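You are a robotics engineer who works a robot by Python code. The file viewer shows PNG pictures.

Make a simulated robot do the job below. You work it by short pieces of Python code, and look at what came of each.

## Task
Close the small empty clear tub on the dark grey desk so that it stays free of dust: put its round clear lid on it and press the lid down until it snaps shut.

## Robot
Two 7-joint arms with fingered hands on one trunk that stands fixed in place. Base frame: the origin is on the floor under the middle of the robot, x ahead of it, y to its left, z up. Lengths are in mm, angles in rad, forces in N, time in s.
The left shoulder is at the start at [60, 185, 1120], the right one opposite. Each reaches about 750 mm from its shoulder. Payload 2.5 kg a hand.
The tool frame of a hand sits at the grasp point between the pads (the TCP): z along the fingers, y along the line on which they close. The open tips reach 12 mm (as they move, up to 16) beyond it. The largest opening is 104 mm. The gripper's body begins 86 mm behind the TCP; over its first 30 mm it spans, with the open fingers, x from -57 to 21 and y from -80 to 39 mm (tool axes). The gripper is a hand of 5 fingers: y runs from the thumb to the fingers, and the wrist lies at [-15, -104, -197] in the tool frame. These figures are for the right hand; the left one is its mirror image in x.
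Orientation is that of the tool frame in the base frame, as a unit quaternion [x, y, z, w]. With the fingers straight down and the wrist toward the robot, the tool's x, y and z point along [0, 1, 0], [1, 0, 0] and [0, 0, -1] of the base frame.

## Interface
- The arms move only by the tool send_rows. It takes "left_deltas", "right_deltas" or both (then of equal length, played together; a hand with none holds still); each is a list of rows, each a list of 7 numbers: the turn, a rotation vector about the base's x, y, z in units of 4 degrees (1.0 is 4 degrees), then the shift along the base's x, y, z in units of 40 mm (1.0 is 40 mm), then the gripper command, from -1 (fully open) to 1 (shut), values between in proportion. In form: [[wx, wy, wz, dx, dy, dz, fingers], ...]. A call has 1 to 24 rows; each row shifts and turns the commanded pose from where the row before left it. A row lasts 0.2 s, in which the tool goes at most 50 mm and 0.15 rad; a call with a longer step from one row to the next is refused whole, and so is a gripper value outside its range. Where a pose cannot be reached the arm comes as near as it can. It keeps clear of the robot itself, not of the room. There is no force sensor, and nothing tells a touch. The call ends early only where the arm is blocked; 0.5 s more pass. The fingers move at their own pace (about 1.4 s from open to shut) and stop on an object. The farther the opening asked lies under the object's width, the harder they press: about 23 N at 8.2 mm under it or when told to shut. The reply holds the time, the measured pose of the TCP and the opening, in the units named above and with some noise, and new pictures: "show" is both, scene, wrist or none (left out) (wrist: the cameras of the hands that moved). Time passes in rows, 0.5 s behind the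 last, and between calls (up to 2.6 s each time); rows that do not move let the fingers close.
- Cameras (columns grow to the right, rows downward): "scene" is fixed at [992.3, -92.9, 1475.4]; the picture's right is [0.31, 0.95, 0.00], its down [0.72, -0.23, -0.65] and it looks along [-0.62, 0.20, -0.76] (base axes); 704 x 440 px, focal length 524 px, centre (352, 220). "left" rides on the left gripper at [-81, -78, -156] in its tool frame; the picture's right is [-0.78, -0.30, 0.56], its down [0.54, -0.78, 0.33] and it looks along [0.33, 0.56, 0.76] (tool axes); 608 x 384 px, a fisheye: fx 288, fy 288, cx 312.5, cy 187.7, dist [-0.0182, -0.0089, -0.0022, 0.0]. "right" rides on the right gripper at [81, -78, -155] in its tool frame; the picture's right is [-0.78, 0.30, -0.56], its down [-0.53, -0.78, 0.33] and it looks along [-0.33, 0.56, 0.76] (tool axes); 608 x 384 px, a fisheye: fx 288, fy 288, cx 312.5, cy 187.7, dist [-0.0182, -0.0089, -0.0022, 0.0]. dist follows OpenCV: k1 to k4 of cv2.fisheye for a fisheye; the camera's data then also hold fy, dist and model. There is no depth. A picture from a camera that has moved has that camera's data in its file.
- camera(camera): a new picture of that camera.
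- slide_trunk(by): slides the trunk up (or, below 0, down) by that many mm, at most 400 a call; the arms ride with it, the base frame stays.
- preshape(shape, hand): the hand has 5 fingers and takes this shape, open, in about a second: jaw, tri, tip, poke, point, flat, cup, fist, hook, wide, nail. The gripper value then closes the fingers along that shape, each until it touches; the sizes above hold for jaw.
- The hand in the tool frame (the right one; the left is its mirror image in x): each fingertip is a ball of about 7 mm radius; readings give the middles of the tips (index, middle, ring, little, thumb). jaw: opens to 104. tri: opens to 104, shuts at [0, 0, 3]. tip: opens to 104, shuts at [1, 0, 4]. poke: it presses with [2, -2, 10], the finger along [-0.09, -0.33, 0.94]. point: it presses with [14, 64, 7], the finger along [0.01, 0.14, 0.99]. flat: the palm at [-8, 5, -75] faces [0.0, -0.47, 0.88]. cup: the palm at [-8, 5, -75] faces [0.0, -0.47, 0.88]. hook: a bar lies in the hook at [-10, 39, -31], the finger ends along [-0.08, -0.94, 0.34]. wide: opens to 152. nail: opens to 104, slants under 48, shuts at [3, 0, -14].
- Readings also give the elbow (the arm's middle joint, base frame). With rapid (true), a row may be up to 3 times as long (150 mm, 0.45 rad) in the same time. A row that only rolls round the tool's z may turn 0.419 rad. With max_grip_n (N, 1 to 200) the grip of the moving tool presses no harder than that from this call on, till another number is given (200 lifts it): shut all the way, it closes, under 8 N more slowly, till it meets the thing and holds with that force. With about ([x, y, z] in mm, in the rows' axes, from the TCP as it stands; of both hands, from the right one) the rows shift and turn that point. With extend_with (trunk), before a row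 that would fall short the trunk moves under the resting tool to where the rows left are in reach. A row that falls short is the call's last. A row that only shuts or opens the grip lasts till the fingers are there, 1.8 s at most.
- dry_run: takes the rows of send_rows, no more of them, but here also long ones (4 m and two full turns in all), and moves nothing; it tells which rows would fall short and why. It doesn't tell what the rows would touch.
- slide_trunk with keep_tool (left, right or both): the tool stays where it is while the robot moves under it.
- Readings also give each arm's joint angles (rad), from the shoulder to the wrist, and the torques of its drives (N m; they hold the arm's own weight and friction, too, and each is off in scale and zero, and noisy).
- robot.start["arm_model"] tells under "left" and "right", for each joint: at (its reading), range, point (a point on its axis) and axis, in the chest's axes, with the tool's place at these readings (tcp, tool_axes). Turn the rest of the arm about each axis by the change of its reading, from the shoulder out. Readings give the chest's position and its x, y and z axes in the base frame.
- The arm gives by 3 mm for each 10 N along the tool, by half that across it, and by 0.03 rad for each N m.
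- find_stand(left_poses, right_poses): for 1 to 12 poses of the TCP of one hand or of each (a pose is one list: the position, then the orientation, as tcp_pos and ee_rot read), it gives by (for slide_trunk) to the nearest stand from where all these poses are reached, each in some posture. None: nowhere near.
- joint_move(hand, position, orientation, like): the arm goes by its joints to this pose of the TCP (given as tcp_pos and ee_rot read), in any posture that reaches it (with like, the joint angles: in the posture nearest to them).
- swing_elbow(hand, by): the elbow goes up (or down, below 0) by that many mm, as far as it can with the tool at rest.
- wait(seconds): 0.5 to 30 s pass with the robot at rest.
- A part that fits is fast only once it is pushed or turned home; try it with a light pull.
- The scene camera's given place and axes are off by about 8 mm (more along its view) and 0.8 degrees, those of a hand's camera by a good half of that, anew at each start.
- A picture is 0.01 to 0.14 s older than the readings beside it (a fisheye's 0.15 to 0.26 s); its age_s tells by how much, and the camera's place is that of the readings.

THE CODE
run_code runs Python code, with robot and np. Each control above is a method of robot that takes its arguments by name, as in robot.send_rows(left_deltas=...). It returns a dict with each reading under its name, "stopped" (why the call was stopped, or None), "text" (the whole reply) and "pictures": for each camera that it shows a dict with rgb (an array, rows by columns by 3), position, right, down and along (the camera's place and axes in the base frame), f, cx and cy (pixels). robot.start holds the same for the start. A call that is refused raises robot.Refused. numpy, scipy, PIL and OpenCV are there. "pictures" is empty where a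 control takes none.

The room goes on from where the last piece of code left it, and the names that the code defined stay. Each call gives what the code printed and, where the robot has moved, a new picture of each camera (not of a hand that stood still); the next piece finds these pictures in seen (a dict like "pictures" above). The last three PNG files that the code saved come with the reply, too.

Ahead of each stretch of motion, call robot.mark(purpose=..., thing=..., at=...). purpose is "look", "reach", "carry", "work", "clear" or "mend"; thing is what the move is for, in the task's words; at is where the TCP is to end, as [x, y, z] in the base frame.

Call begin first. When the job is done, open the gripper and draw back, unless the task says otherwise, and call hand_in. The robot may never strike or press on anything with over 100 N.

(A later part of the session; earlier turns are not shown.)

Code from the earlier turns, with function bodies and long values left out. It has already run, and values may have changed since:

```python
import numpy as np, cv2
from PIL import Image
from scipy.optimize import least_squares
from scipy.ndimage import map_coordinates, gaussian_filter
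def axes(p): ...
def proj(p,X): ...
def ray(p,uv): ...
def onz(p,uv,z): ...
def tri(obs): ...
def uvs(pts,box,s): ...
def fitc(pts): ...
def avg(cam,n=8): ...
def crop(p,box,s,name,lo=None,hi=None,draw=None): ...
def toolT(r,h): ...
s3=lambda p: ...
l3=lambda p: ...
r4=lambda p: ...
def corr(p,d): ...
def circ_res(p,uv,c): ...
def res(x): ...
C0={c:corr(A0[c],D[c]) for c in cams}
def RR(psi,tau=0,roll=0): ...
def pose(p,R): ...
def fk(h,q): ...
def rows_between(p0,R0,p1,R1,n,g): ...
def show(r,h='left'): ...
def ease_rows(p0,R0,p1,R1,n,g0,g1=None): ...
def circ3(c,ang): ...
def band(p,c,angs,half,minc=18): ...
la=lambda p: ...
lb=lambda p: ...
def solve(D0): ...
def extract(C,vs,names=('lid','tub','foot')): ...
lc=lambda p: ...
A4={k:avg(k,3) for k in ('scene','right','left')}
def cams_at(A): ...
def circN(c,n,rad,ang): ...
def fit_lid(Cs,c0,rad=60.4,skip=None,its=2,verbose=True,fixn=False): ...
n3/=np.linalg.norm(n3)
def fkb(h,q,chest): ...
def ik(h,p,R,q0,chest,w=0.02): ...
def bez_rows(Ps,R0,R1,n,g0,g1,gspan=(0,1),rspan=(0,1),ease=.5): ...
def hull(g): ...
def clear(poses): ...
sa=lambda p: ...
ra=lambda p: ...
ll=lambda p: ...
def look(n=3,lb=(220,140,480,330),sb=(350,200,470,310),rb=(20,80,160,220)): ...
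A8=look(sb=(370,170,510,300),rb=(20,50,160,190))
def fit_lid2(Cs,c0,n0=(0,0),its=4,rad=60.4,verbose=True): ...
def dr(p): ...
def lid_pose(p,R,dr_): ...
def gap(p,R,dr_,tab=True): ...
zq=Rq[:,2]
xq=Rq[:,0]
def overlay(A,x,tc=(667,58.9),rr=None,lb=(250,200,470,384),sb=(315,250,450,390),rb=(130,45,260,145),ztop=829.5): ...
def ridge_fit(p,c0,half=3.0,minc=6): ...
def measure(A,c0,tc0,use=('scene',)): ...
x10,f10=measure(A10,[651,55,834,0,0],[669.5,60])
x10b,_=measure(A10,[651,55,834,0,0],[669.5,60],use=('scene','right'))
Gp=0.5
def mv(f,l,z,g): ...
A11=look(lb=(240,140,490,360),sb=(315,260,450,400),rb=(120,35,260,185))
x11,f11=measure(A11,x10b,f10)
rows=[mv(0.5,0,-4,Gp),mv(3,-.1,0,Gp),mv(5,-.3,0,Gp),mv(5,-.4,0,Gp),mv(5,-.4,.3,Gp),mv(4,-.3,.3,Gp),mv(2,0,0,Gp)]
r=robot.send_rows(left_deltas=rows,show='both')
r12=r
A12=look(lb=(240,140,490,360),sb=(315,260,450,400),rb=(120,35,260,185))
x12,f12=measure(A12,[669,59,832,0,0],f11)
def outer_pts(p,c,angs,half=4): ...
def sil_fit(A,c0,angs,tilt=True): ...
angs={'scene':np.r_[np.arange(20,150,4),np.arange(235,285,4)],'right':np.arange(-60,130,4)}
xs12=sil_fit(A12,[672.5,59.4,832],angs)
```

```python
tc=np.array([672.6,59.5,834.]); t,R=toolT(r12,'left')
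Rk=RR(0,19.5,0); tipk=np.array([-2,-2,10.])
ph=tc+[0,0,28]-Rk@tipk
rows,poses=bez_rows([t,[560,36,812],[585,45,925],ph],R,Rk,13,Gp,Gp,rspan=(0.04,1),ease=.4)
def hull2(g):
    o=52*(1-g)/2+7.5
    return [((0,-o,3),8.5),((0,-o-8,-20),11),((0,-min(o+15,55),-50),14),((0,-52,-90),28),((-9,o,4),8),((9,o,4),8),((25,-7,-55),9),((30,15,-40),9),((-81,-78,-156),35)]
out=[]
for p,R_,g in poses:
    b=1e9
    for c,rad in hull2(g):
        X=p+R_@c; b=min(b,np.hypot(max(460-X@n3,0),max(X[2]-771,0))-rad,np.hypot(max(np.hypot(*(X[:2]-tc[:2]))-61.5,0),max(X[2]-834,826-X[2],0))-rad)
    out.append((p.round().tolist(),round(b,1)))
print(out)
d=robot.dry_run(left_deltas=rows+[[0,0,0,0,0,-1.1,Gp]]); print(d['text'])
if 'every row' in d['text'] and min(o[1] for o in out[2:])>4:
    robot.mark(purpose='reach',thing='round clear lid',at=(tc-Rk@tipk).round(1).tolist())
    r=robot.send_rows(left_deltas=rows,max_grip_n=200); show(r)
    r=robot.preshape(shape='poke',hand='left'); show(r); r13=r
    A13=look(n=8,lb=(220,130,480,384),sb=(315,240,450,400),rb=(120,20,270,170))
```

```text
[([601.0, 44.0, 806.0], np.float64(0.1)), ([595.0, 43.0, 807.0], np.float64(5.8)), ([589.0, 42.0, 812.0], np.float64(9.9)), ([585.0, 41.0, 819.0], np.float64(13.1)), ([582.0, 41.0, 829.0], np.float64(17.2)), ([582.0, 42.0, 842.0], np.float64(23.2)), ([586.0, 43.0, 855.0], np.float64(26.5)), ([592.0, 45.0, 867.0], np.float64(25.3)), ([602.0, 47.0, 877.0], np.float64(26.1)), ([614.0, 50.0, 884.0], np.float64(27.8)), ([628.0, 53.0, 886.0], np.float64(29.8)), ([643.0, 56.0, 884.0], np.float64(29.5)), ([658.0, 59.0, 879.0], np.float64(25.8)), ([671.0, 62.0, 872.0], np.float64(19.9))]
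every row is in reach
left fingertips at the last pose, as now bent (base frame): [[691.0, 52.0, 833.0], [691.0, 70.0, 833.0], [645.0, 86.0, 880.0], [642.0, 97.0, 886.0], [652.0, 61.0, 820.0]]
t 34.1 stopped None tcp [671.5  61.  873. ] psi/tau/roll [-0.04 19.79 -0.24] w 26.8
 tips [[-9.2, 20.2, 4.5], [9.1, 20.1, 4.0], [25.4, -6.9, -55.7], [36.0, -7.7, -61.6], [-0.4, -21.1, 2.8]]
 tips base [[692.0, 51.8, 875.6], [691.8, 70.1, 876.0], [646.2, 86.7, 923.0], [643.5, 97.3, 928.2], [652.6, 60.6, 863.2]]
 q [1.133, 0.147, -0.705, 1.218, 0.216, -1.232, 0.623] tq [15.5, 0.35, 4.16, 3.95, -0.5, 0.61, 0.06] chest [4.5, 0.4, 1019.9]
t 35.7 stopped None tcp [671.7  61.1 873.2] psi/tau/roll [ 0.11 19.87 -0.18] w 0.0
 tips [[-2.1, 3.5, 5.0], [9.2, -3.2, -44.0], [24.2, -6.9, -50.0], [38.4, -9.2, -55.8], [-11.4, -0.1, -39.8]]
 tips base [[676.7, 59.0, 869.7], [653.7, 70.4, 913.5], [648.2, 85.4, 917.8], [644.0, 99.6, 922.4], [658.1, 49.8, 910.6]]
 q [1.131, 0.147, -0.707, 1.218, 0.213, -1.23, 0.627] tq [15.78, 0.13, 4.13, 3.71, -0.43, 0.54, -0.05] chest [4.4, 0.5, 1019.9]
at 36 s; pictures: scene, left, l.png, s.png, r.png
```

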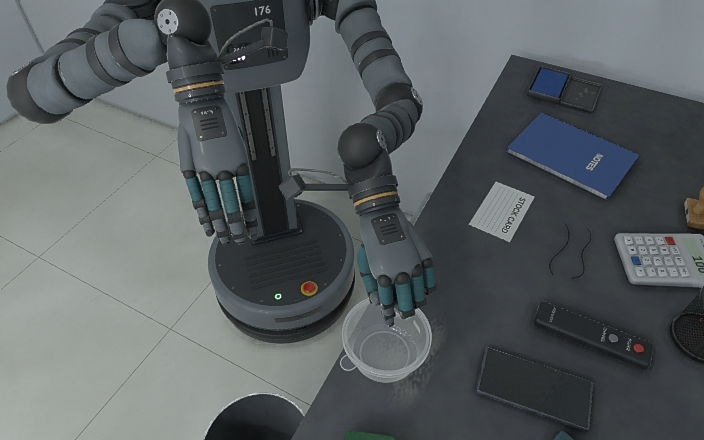

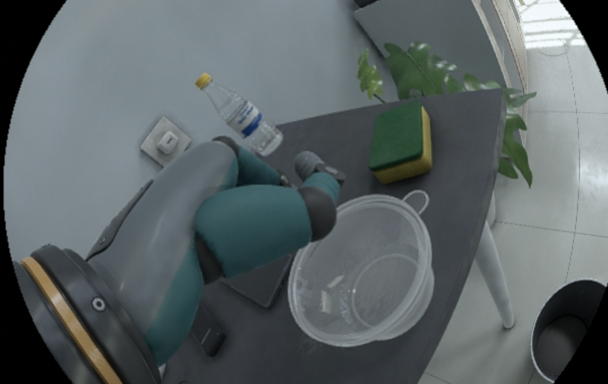

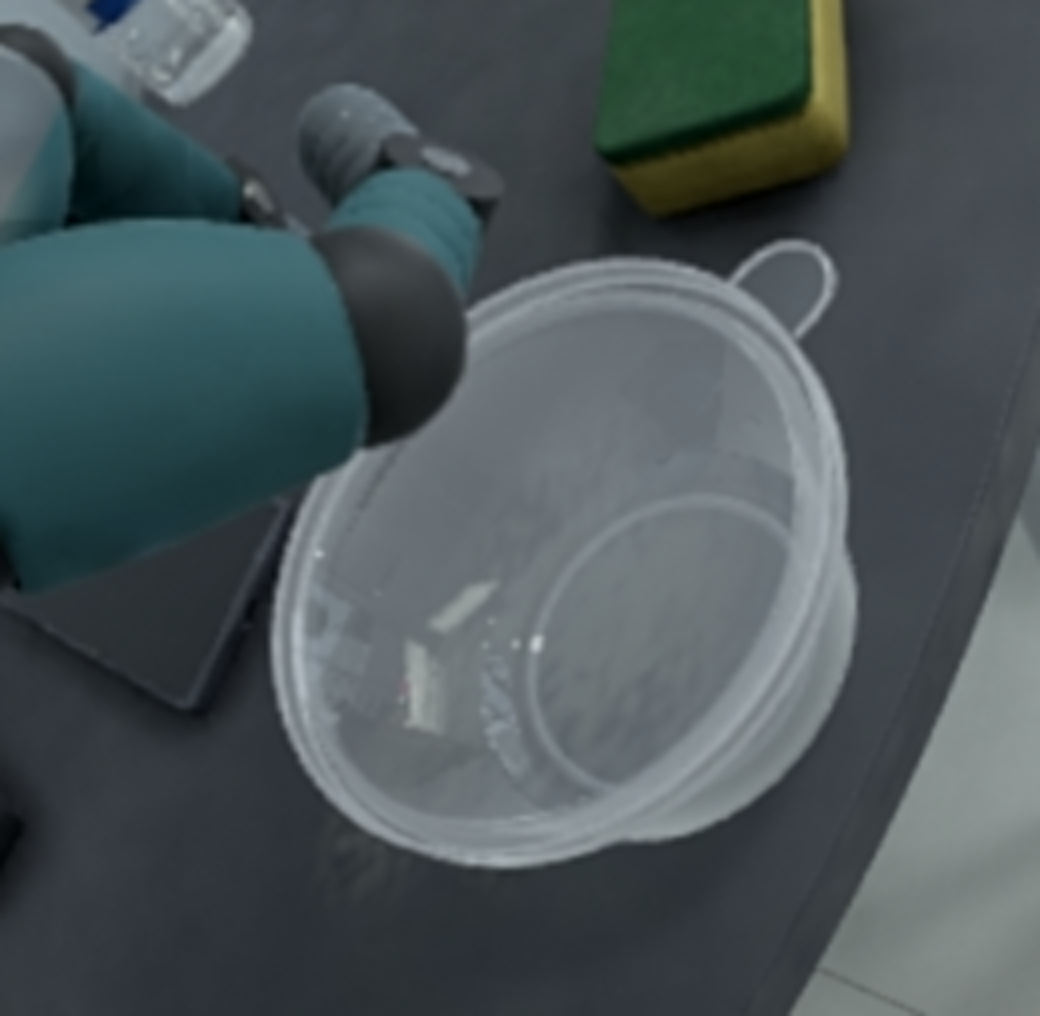

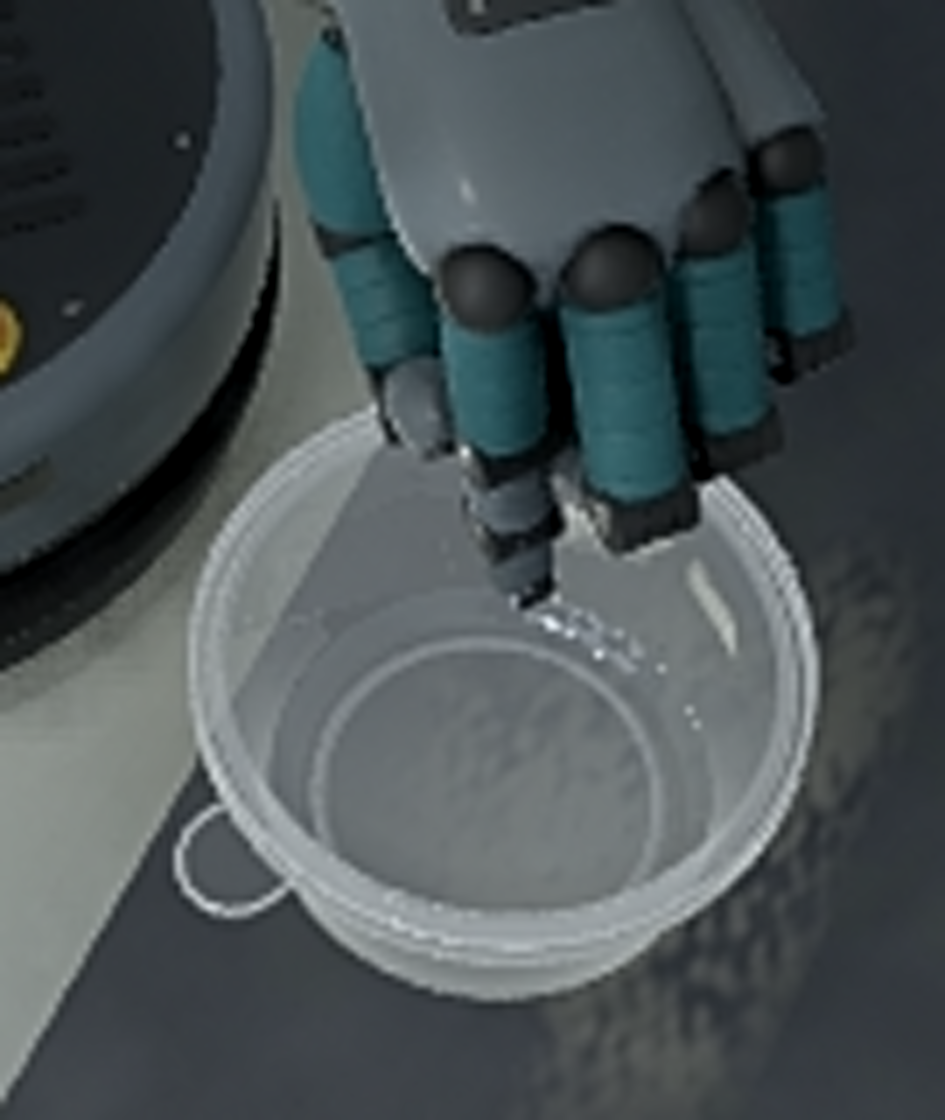

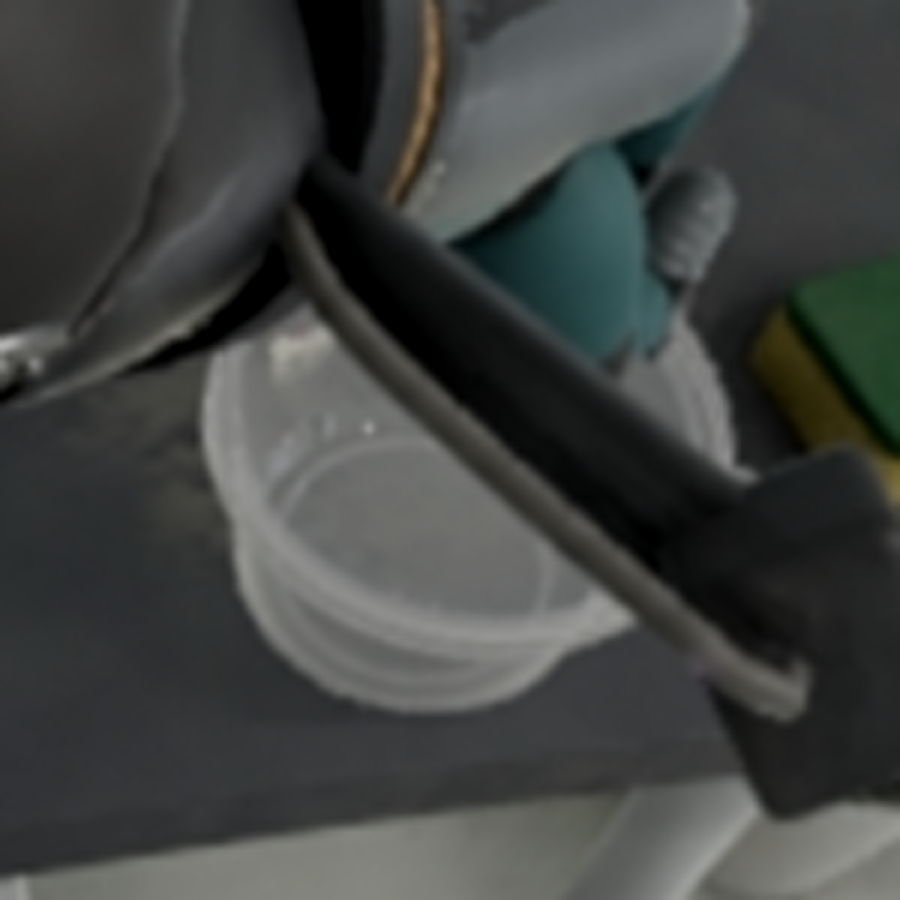

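```python
robot.mark(purpose='work',thing='round clear lid',at=[668.7,61.3,838])
rows=[[0,0,0,dx/40,0,dz/40,-1] for dx,dz in ((-1,-8),(-1.5,-11),(-.7,-7),(0,-4),(0,-4),(0,-3),(0,-3),(0,0))]
r=robot.send_rows(left_deltas=rows,show='both'); show(r); r14=r
A14=look(n=8,lb=(220,130,480,384),sb=(315,240,450,400),rb=(120,20,270,170))
def force_est(r,r0):
    q=np.array(r['left_joint angles']); ch=np.array(r['chest position']); J=[]
    def tip(q):
        p,R,_=fkb('left',q,ch); return p+R@np.array(r['left_fingertips'][0])
    for i in range(7):
        d=np.zeros(7); d[i]=1e-4; J.append((tip(q+d)-tip(q-d))/2e-4/1000)
    J=np.array(J); dt=np.array(r['left_joint torques'])-r0['left_joint torques']
    return -np.linalg.lstsq(J,dt,rcond=None)[0],dt
print(force_est(r14,r13))
```

```text
t 37.4 stopped None tcp [668.2  61.  842.4] psi/tau/roll [ 0.06 20.68 -0.34] w 0.0
 tips [[-2.1, 0.4, 3.1], [9.1, -3.2, -47.1], [25.1, -6.5, -55.0], [38.3, -7.6, -62.3], [-5.7, -2.8, -40.5]]
 tips base [[669.7, 58.9, 839.7], [648.6, 70.4, 885.3], [642.7, 86.4, 891.4], [639.1, 99.6, 897.8], [651.3, 55.5, 879.3]]
 q [1.052, 0.159, -0.719, 1.234, 0.166, -1.164, 0.66] tq [7.55, -0.16, 1.29, 1.3, 0.28, -0.23, -0.06] chest [2.7, 0.9, 1020.4]
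(array([-0.39145772,  2.27405206, 12.56444771]), array([-8.23, -0.29, -2.84, -2.41,  0.71, -0.77, -0.01]))
at 37 s; pictures: scene, left, l.png, s.png, r.png
```

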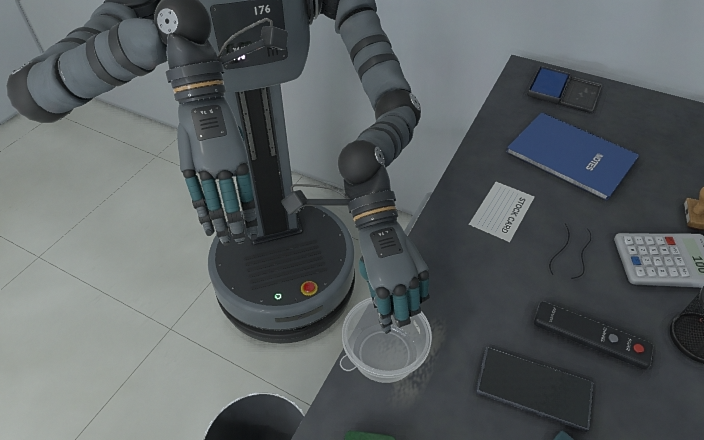

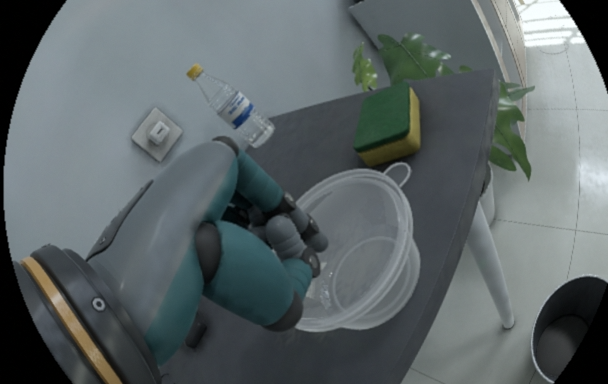

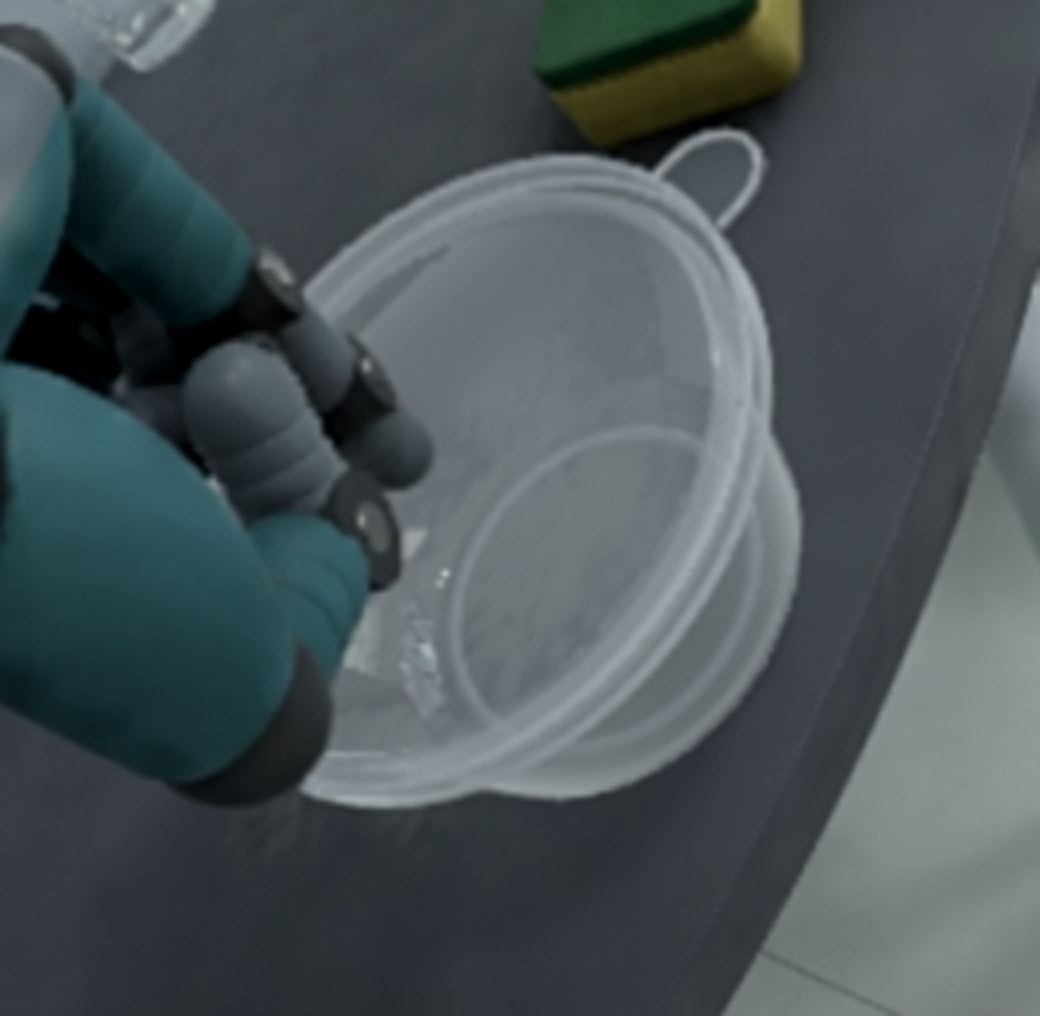

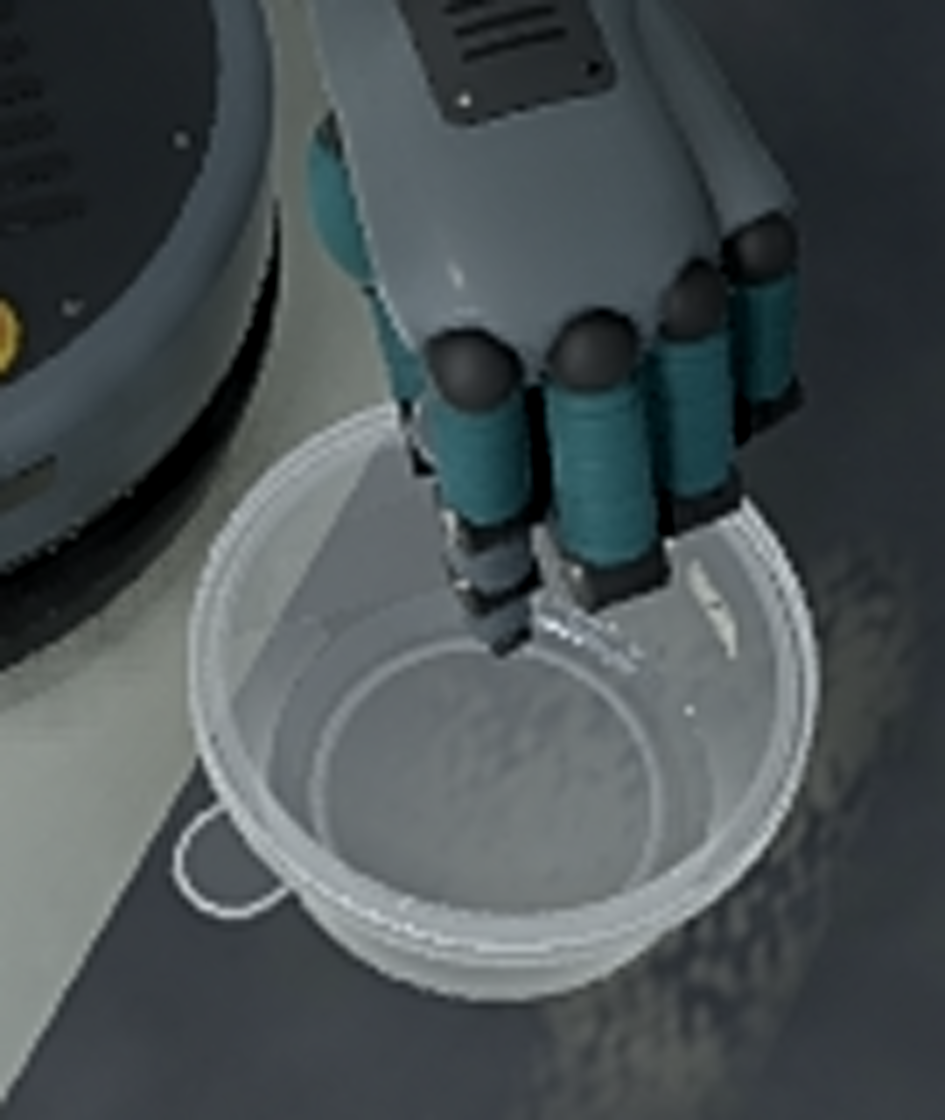

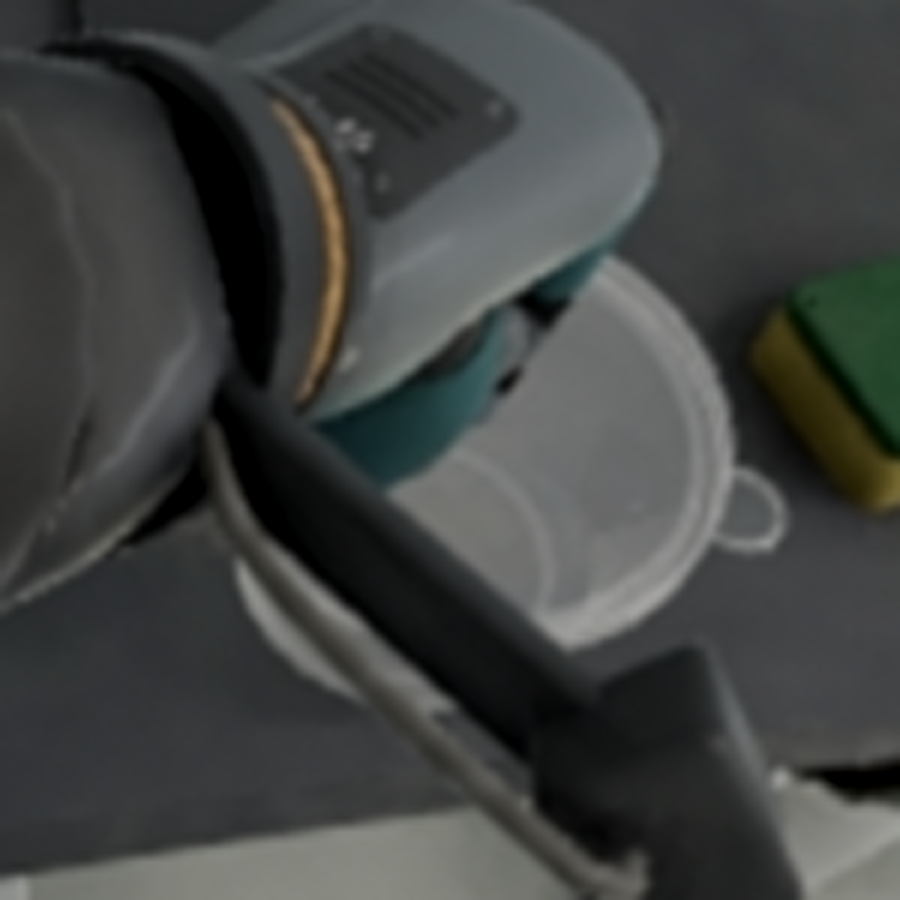

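```python
def shift(Aa,Ab,box,cam='scene'):
    a=gaussian_filter(Aa[cam]['rgb'].astype(float).mean(2),.6); b=gaussian_filter(Ab[cam]['rgb'].astype(float).mean(2),.6)
    yy,xx=np.mgrid[box[1]:box[3],box[0]:box[2]]; a0=a[yy,xx].ravel()
    def f(x): return (x[2]*map_coordinates(b,[yy+x[1],xx+x[0]],order=3).ravel()+x[3]-a0)
    return least_squares(f,[0,0,1,0],loss='soft_l1',f_scale=3,diff_step=None).x[:2].round(2)
boxes={'tab':(338,358,351,374),'foot':(358,345,375,362),'base':(368,378,402,386),'lidR':(418,345,434,368),'card':(468,215,500,244)}
def shifts(Aa,Ab): print({k:shift(Aa,Ab,b).tolist() for k,b in boxes.items()})
print('px per mm down',proj(C0['scene'],[680,-10,827])-proj(C0['scene'],[680,-10,828]))
shifts(A12,A13); shifts(A13,A14)
```

```text
px per mm down [[0.01456729 0.34077713]]
{'tab': [0.05, 0.03], 'foot': [-0.0, 0.01], 'base': [-0.0, 0.0], 'lidR': [0.03, 0.06], 'card': [0.05, -0.0]}
{'tab': [-0.09, 0.21], 'foot': [-0.03, 0.1], 'base': [-0.01, 0.15], 'lidR': [0.01, 0.09], 'card': [-0.0, -0.01]}
at 37 s; pictures: none, as the robot has not moved
```

```python
rows=[[0,0,0,0,0,dz/40,-1] for dz in (-3,-3,-3,-3,0)]
r=robot.send_rows(left_deltas=rows,show='both'); show(r); r15=r
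A15=look(n=8,lb=(220,130,480,384),sb=(315,240,450,400),rb=(120,20,270,170))
print(force_est(r15,r13)); shifts(A13,A15)
```

```text
t 38.9 stopped None tcp [669.5  61.9 842.6] psi/tau/roll [ 0.05 21.84 -0.67] w 0.0
 tips [[-2.2, 0.8, 3.5], [9.1, -3.2, -47.1], [25.1, -6.5, -55.0], [38.3, -7.6, -62.3], [-5.7, -2.8, -40.5]]
 tips base [[671.5, 59.7, 839.7], [649.0, 71.5, 885.0], [643.1, 87.6, 891.0], [639.4, 100.9, 897.2], [651.8, 56.7, 879.2]]
 q [1.054, 0.169, -0.745, 1.225, 0.166, -1.129, 0.686] tq [-2.82, -0.45, -3.19, -3.17, 1.78, -1.4, -0.2] chest [1.2, 0.5, 1020.9]
(array([-5.3330153 ,  5.87853085, 30.73909244]), array([-18.6 ,  -0.58,  -7.32,  -6.88,   2.21,  -1.94,  -0.15]))
{'tab': [-0.16, 0.41], 'foot': [-0.12, 0.25], 'base': [-0.16, 0.26], 'lidR': [-0.11, 0.27], 'card': [-0.0, -0.01]}
at 39 s; pictures: scene, l.png, s.png, r.png
```

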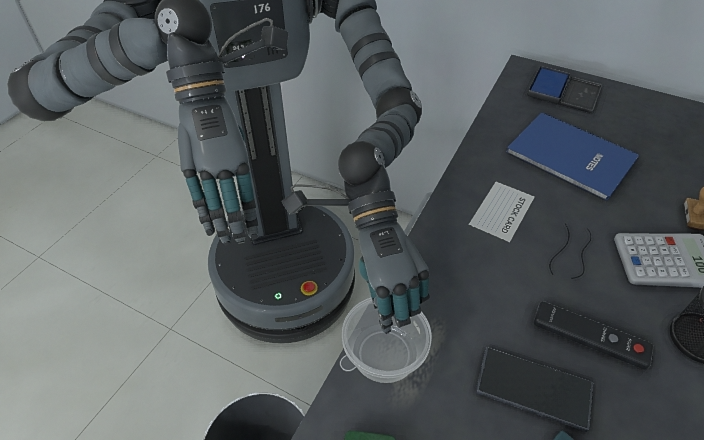

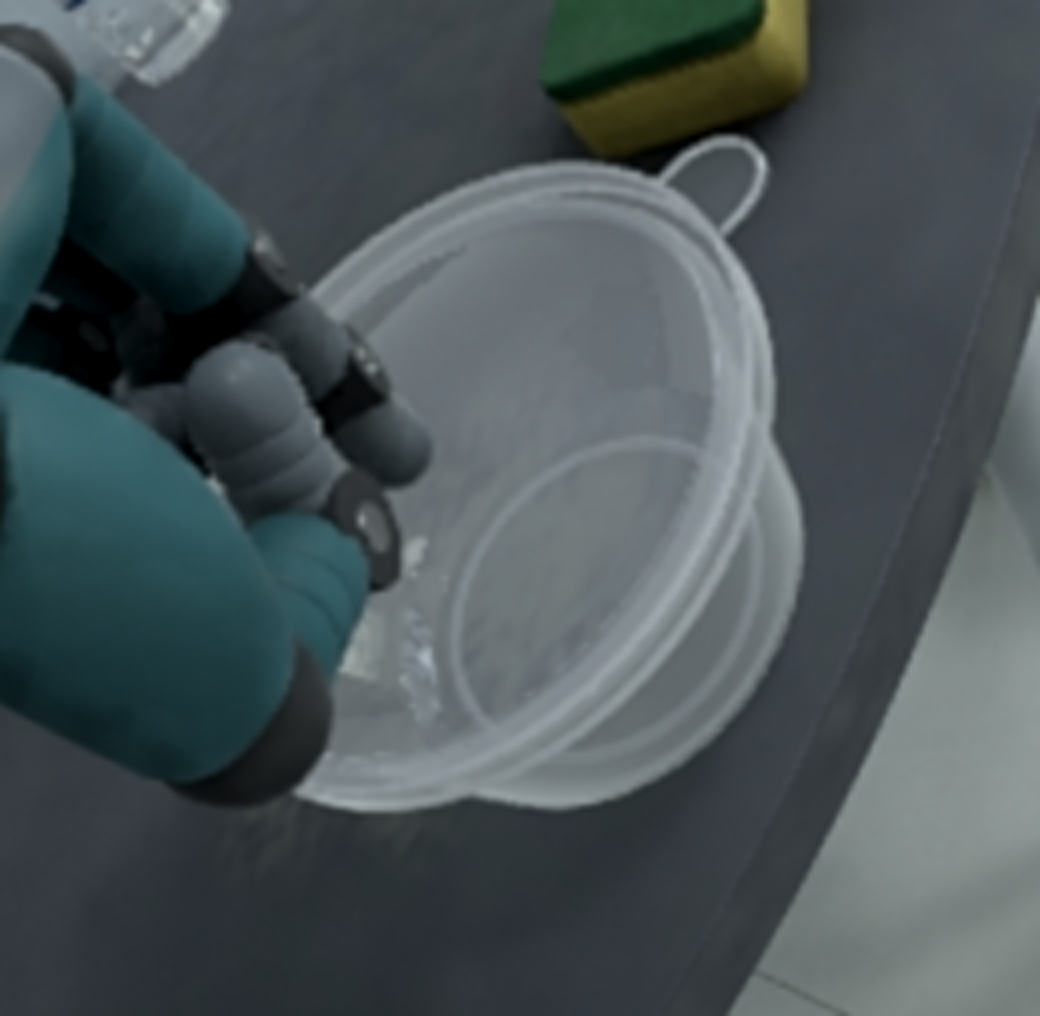

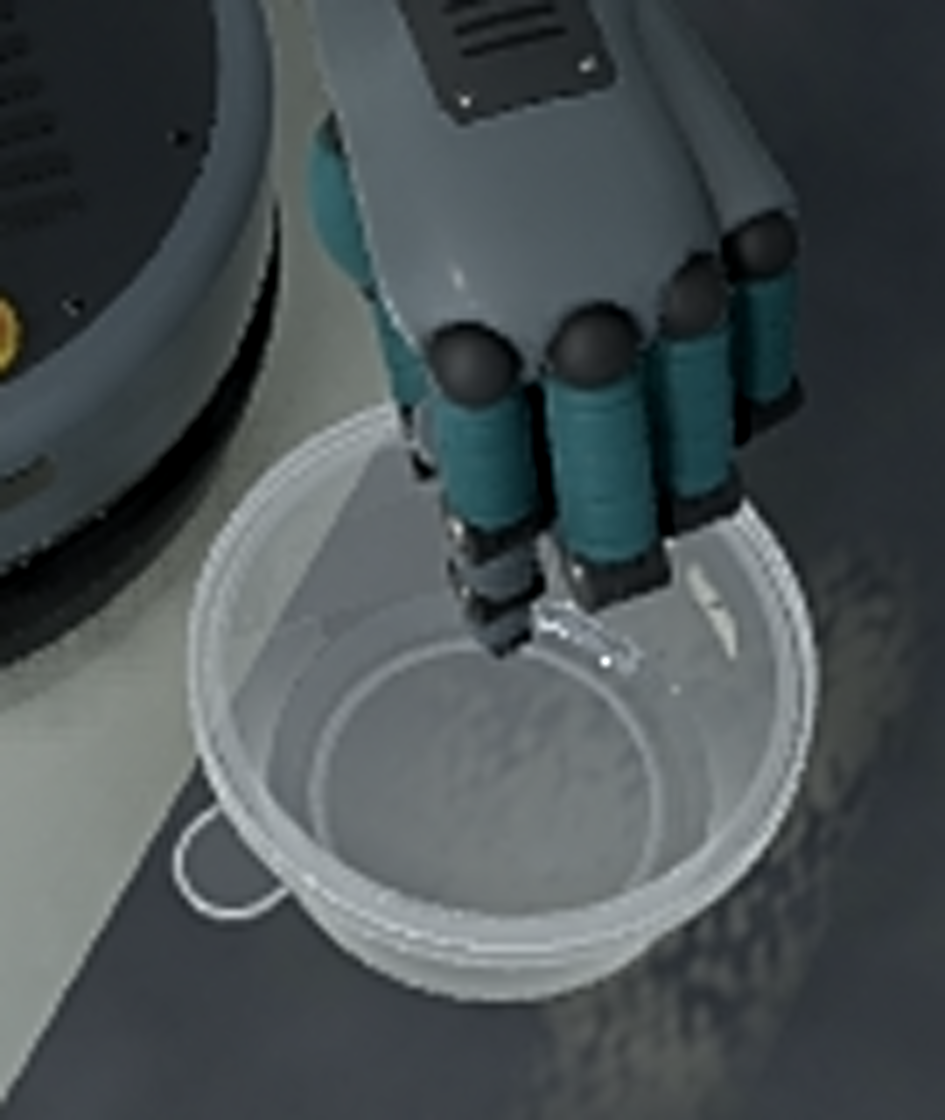

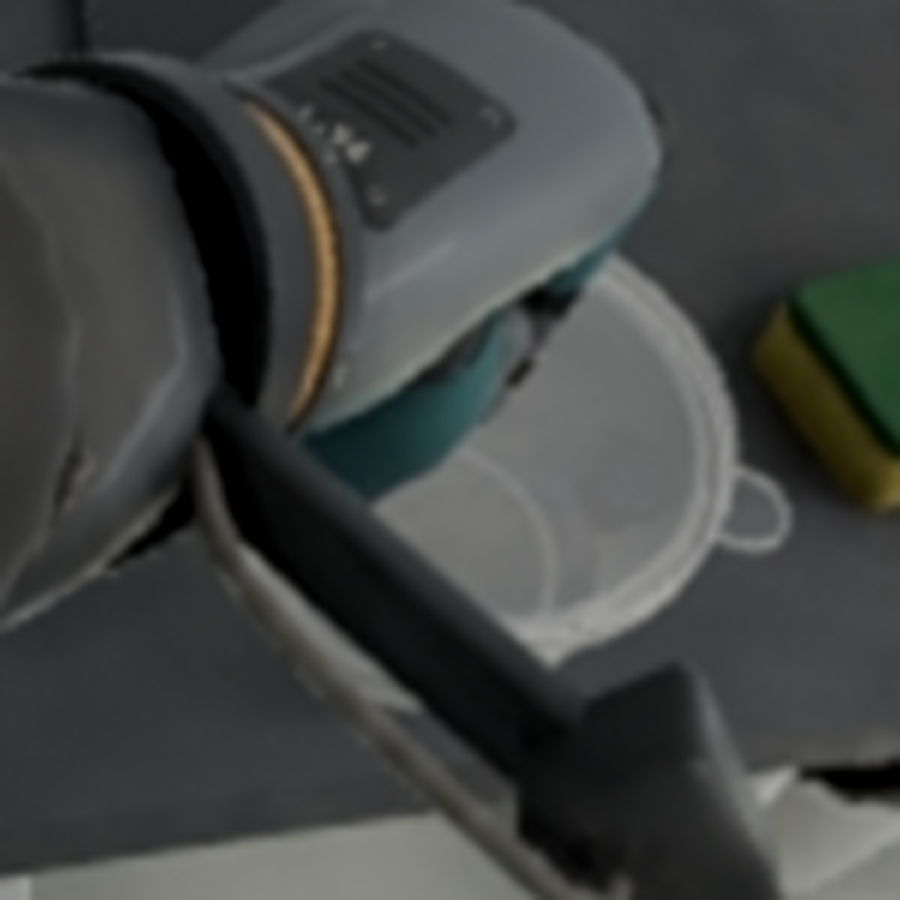

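```python
rows=[[0,0,0,dx/40,0,dz/40,-1] for dx,dz in ((-.3,-3),(-.3,-3),(-.3,-3),(-.3,-2.5),(0,0))]
r=robot.send_rows(left_deltas=rows,show='both'); show(r); r16=r
A16=look(n=8,lb=(220,130,480,384),sb=(315,240,450,400),rb=(120,20,270,170))
print(force_est(r16,r13)); shifts(A13,A16)
```

```text
t 40.4 stopped None tcp [669.5  63.1 841.5] psi/tau/roll [ 0.07 23.   -1.17] w 0.0
 tips [[-2.5, -2.4, 2.1], [9.1, -3.2, -47.1], [25.1, -6.5, -55.0], [38.3, -7.6, -62.3], [-5.7, -2.8, -40.5]]
 tips base [[668.1, 60.6, 838.7], [648.2, 73.1, 883.4], [642.2, 89.3, 889.1], [638.4, 102.6, 895.1], [651.1, 58.2, 877.8]]
 q [1.04, 0.173, -0.742, 1.232, 0.148, -1.105, 0.698] tq [-14.21, -1.08, -8.04, -6.39, 3.22, -2.98, -0.4] chest [-2.1, 0.2, 1021.5]
(array([-0.29912962,  8.51624906, 47.1256896 ]), array([-29.99,  -1.21, -12.17, -10.1 ,   3.65,  -3.52,  -0.35]))
{'tab': [-0.31, 0.3], 'foot': [-0.27, 0.19], 'base': [-0.19, 0.26], 'lidR': [-0.16, 0.05], 'card': [-0.01, -0.01]}
at 40 s; pictures: scene, l.png, s.png, r.png
```

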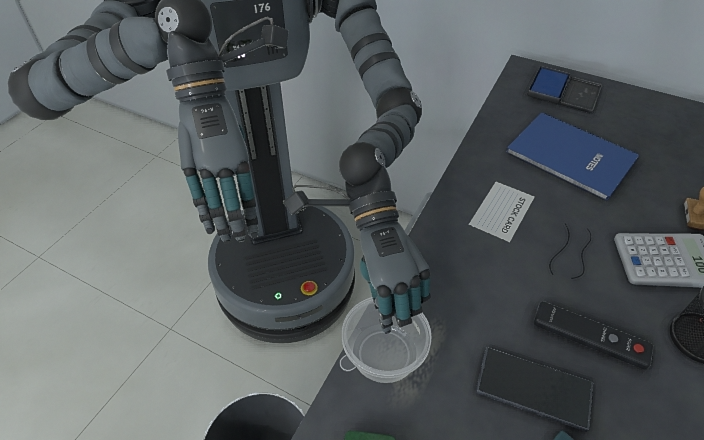

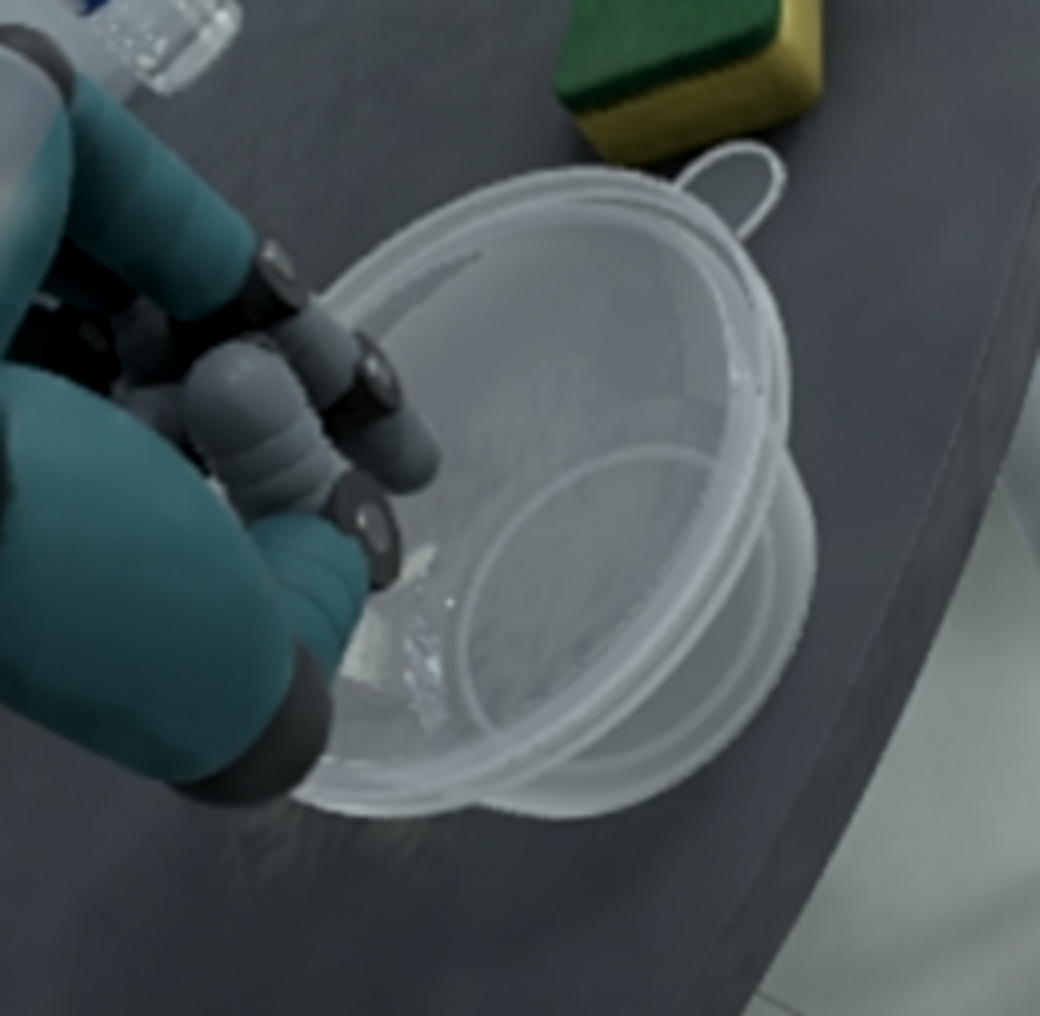

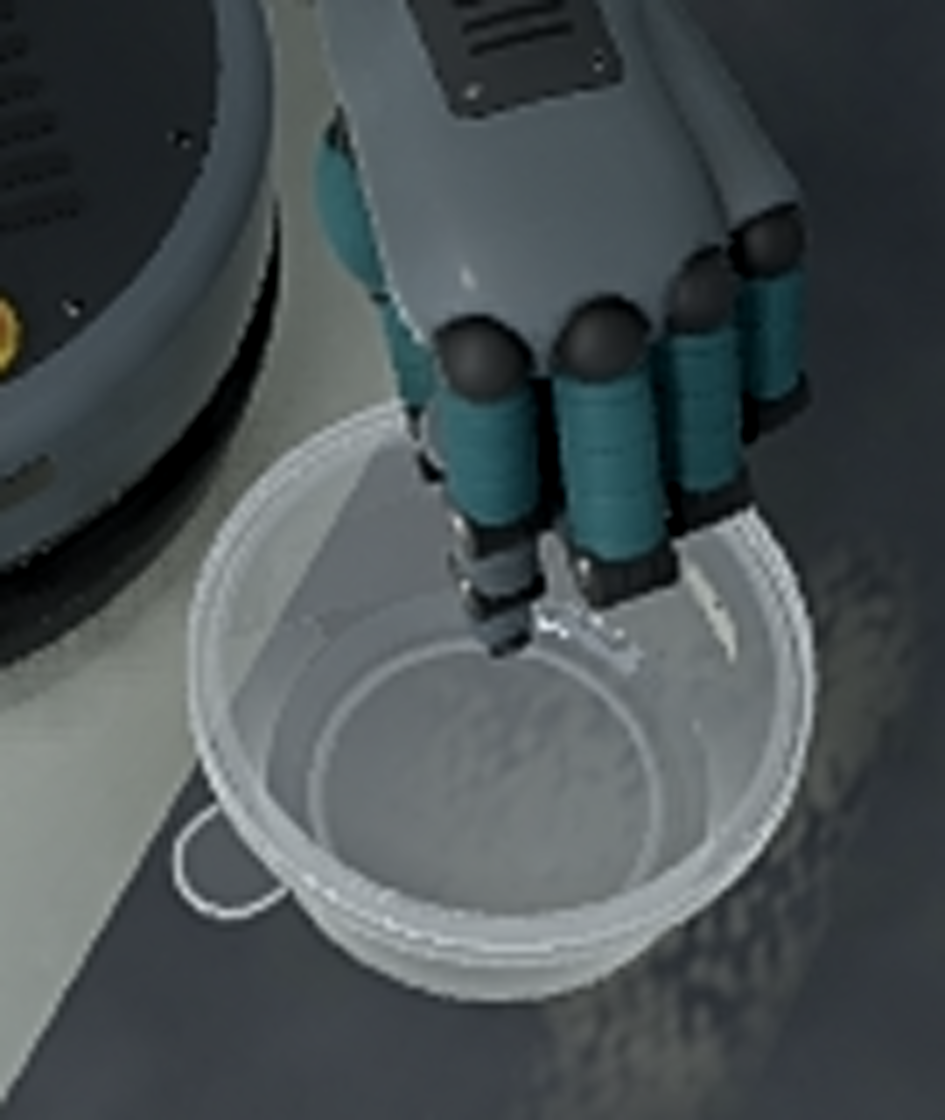

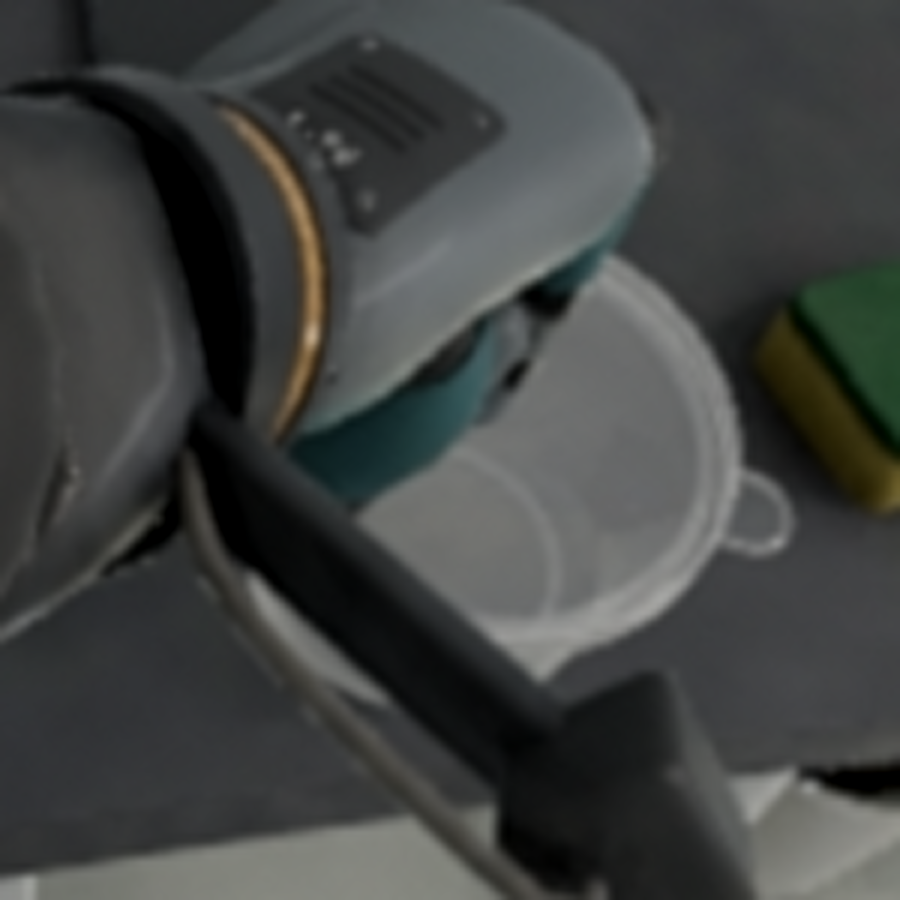

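```python
def rect(A,cam,target,fov_mm,size,name,lo=None,hi=None,up=(0,0,1),aspect=.6):
    p=cams_at(A)[cam]; d=np.array(target,float)-p['position']; L=np.linalg.norm(d); d/=L
    rx=np.cross(d,up); rx/=np.linalg.norm(rx); dn=np.cross(d,rx)
    W,H=size,int(size*aspect); s=fov_mm/size
    uu,vv=np.meshgrid((np.arange(W)-W/2)*s,(np.arange(H)-H/2)*s)
    X=np.array(target)+uu[...,None]*rx+vv[...,None]*dn; uv=proj(p,X.reshape(-1,3))
    g=p['rgb'].astype(float).mean(2); im=map_coordinates(g,[uv[:,1],uv[:,0]],order=3,mode='nearest').reshape(H,W)
    lo=np.percentile(im,15) if lo is None else lo; hi=np.percentile(im,99.5) if hi is None else hi
    Image.fromarray(np.clip((im-lo)*255/(hi-lo),0,255).astype(np.uint8)).save(name); print(name,'elev',np.degrees(np.arcsin(d[2])).round(1),'dist',L.round(),'mm/px',s,lo,hi)
rect(A12,'left',[672.6,59.5,826],140,1400,'a.png',125,175)
rect(A8,'left',[667,58.9,805],140,1400,'b.png',105,165,aspect=.7)
rect(A13,'left',[672.6,59.5,815],140,1400,'c.png',70,170,aspect=.9)
```

```text
a.png elev 21.5 dist 258.0 mm/px 0.1 125 175
b.png elev 7.2 dist 245.0 mm/px 0.1 105 165
c.png elev -50.5 dist 230.0 mm/px 0.1 70 170
at 40 s; pictures: a.png, b.png, c.png
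```

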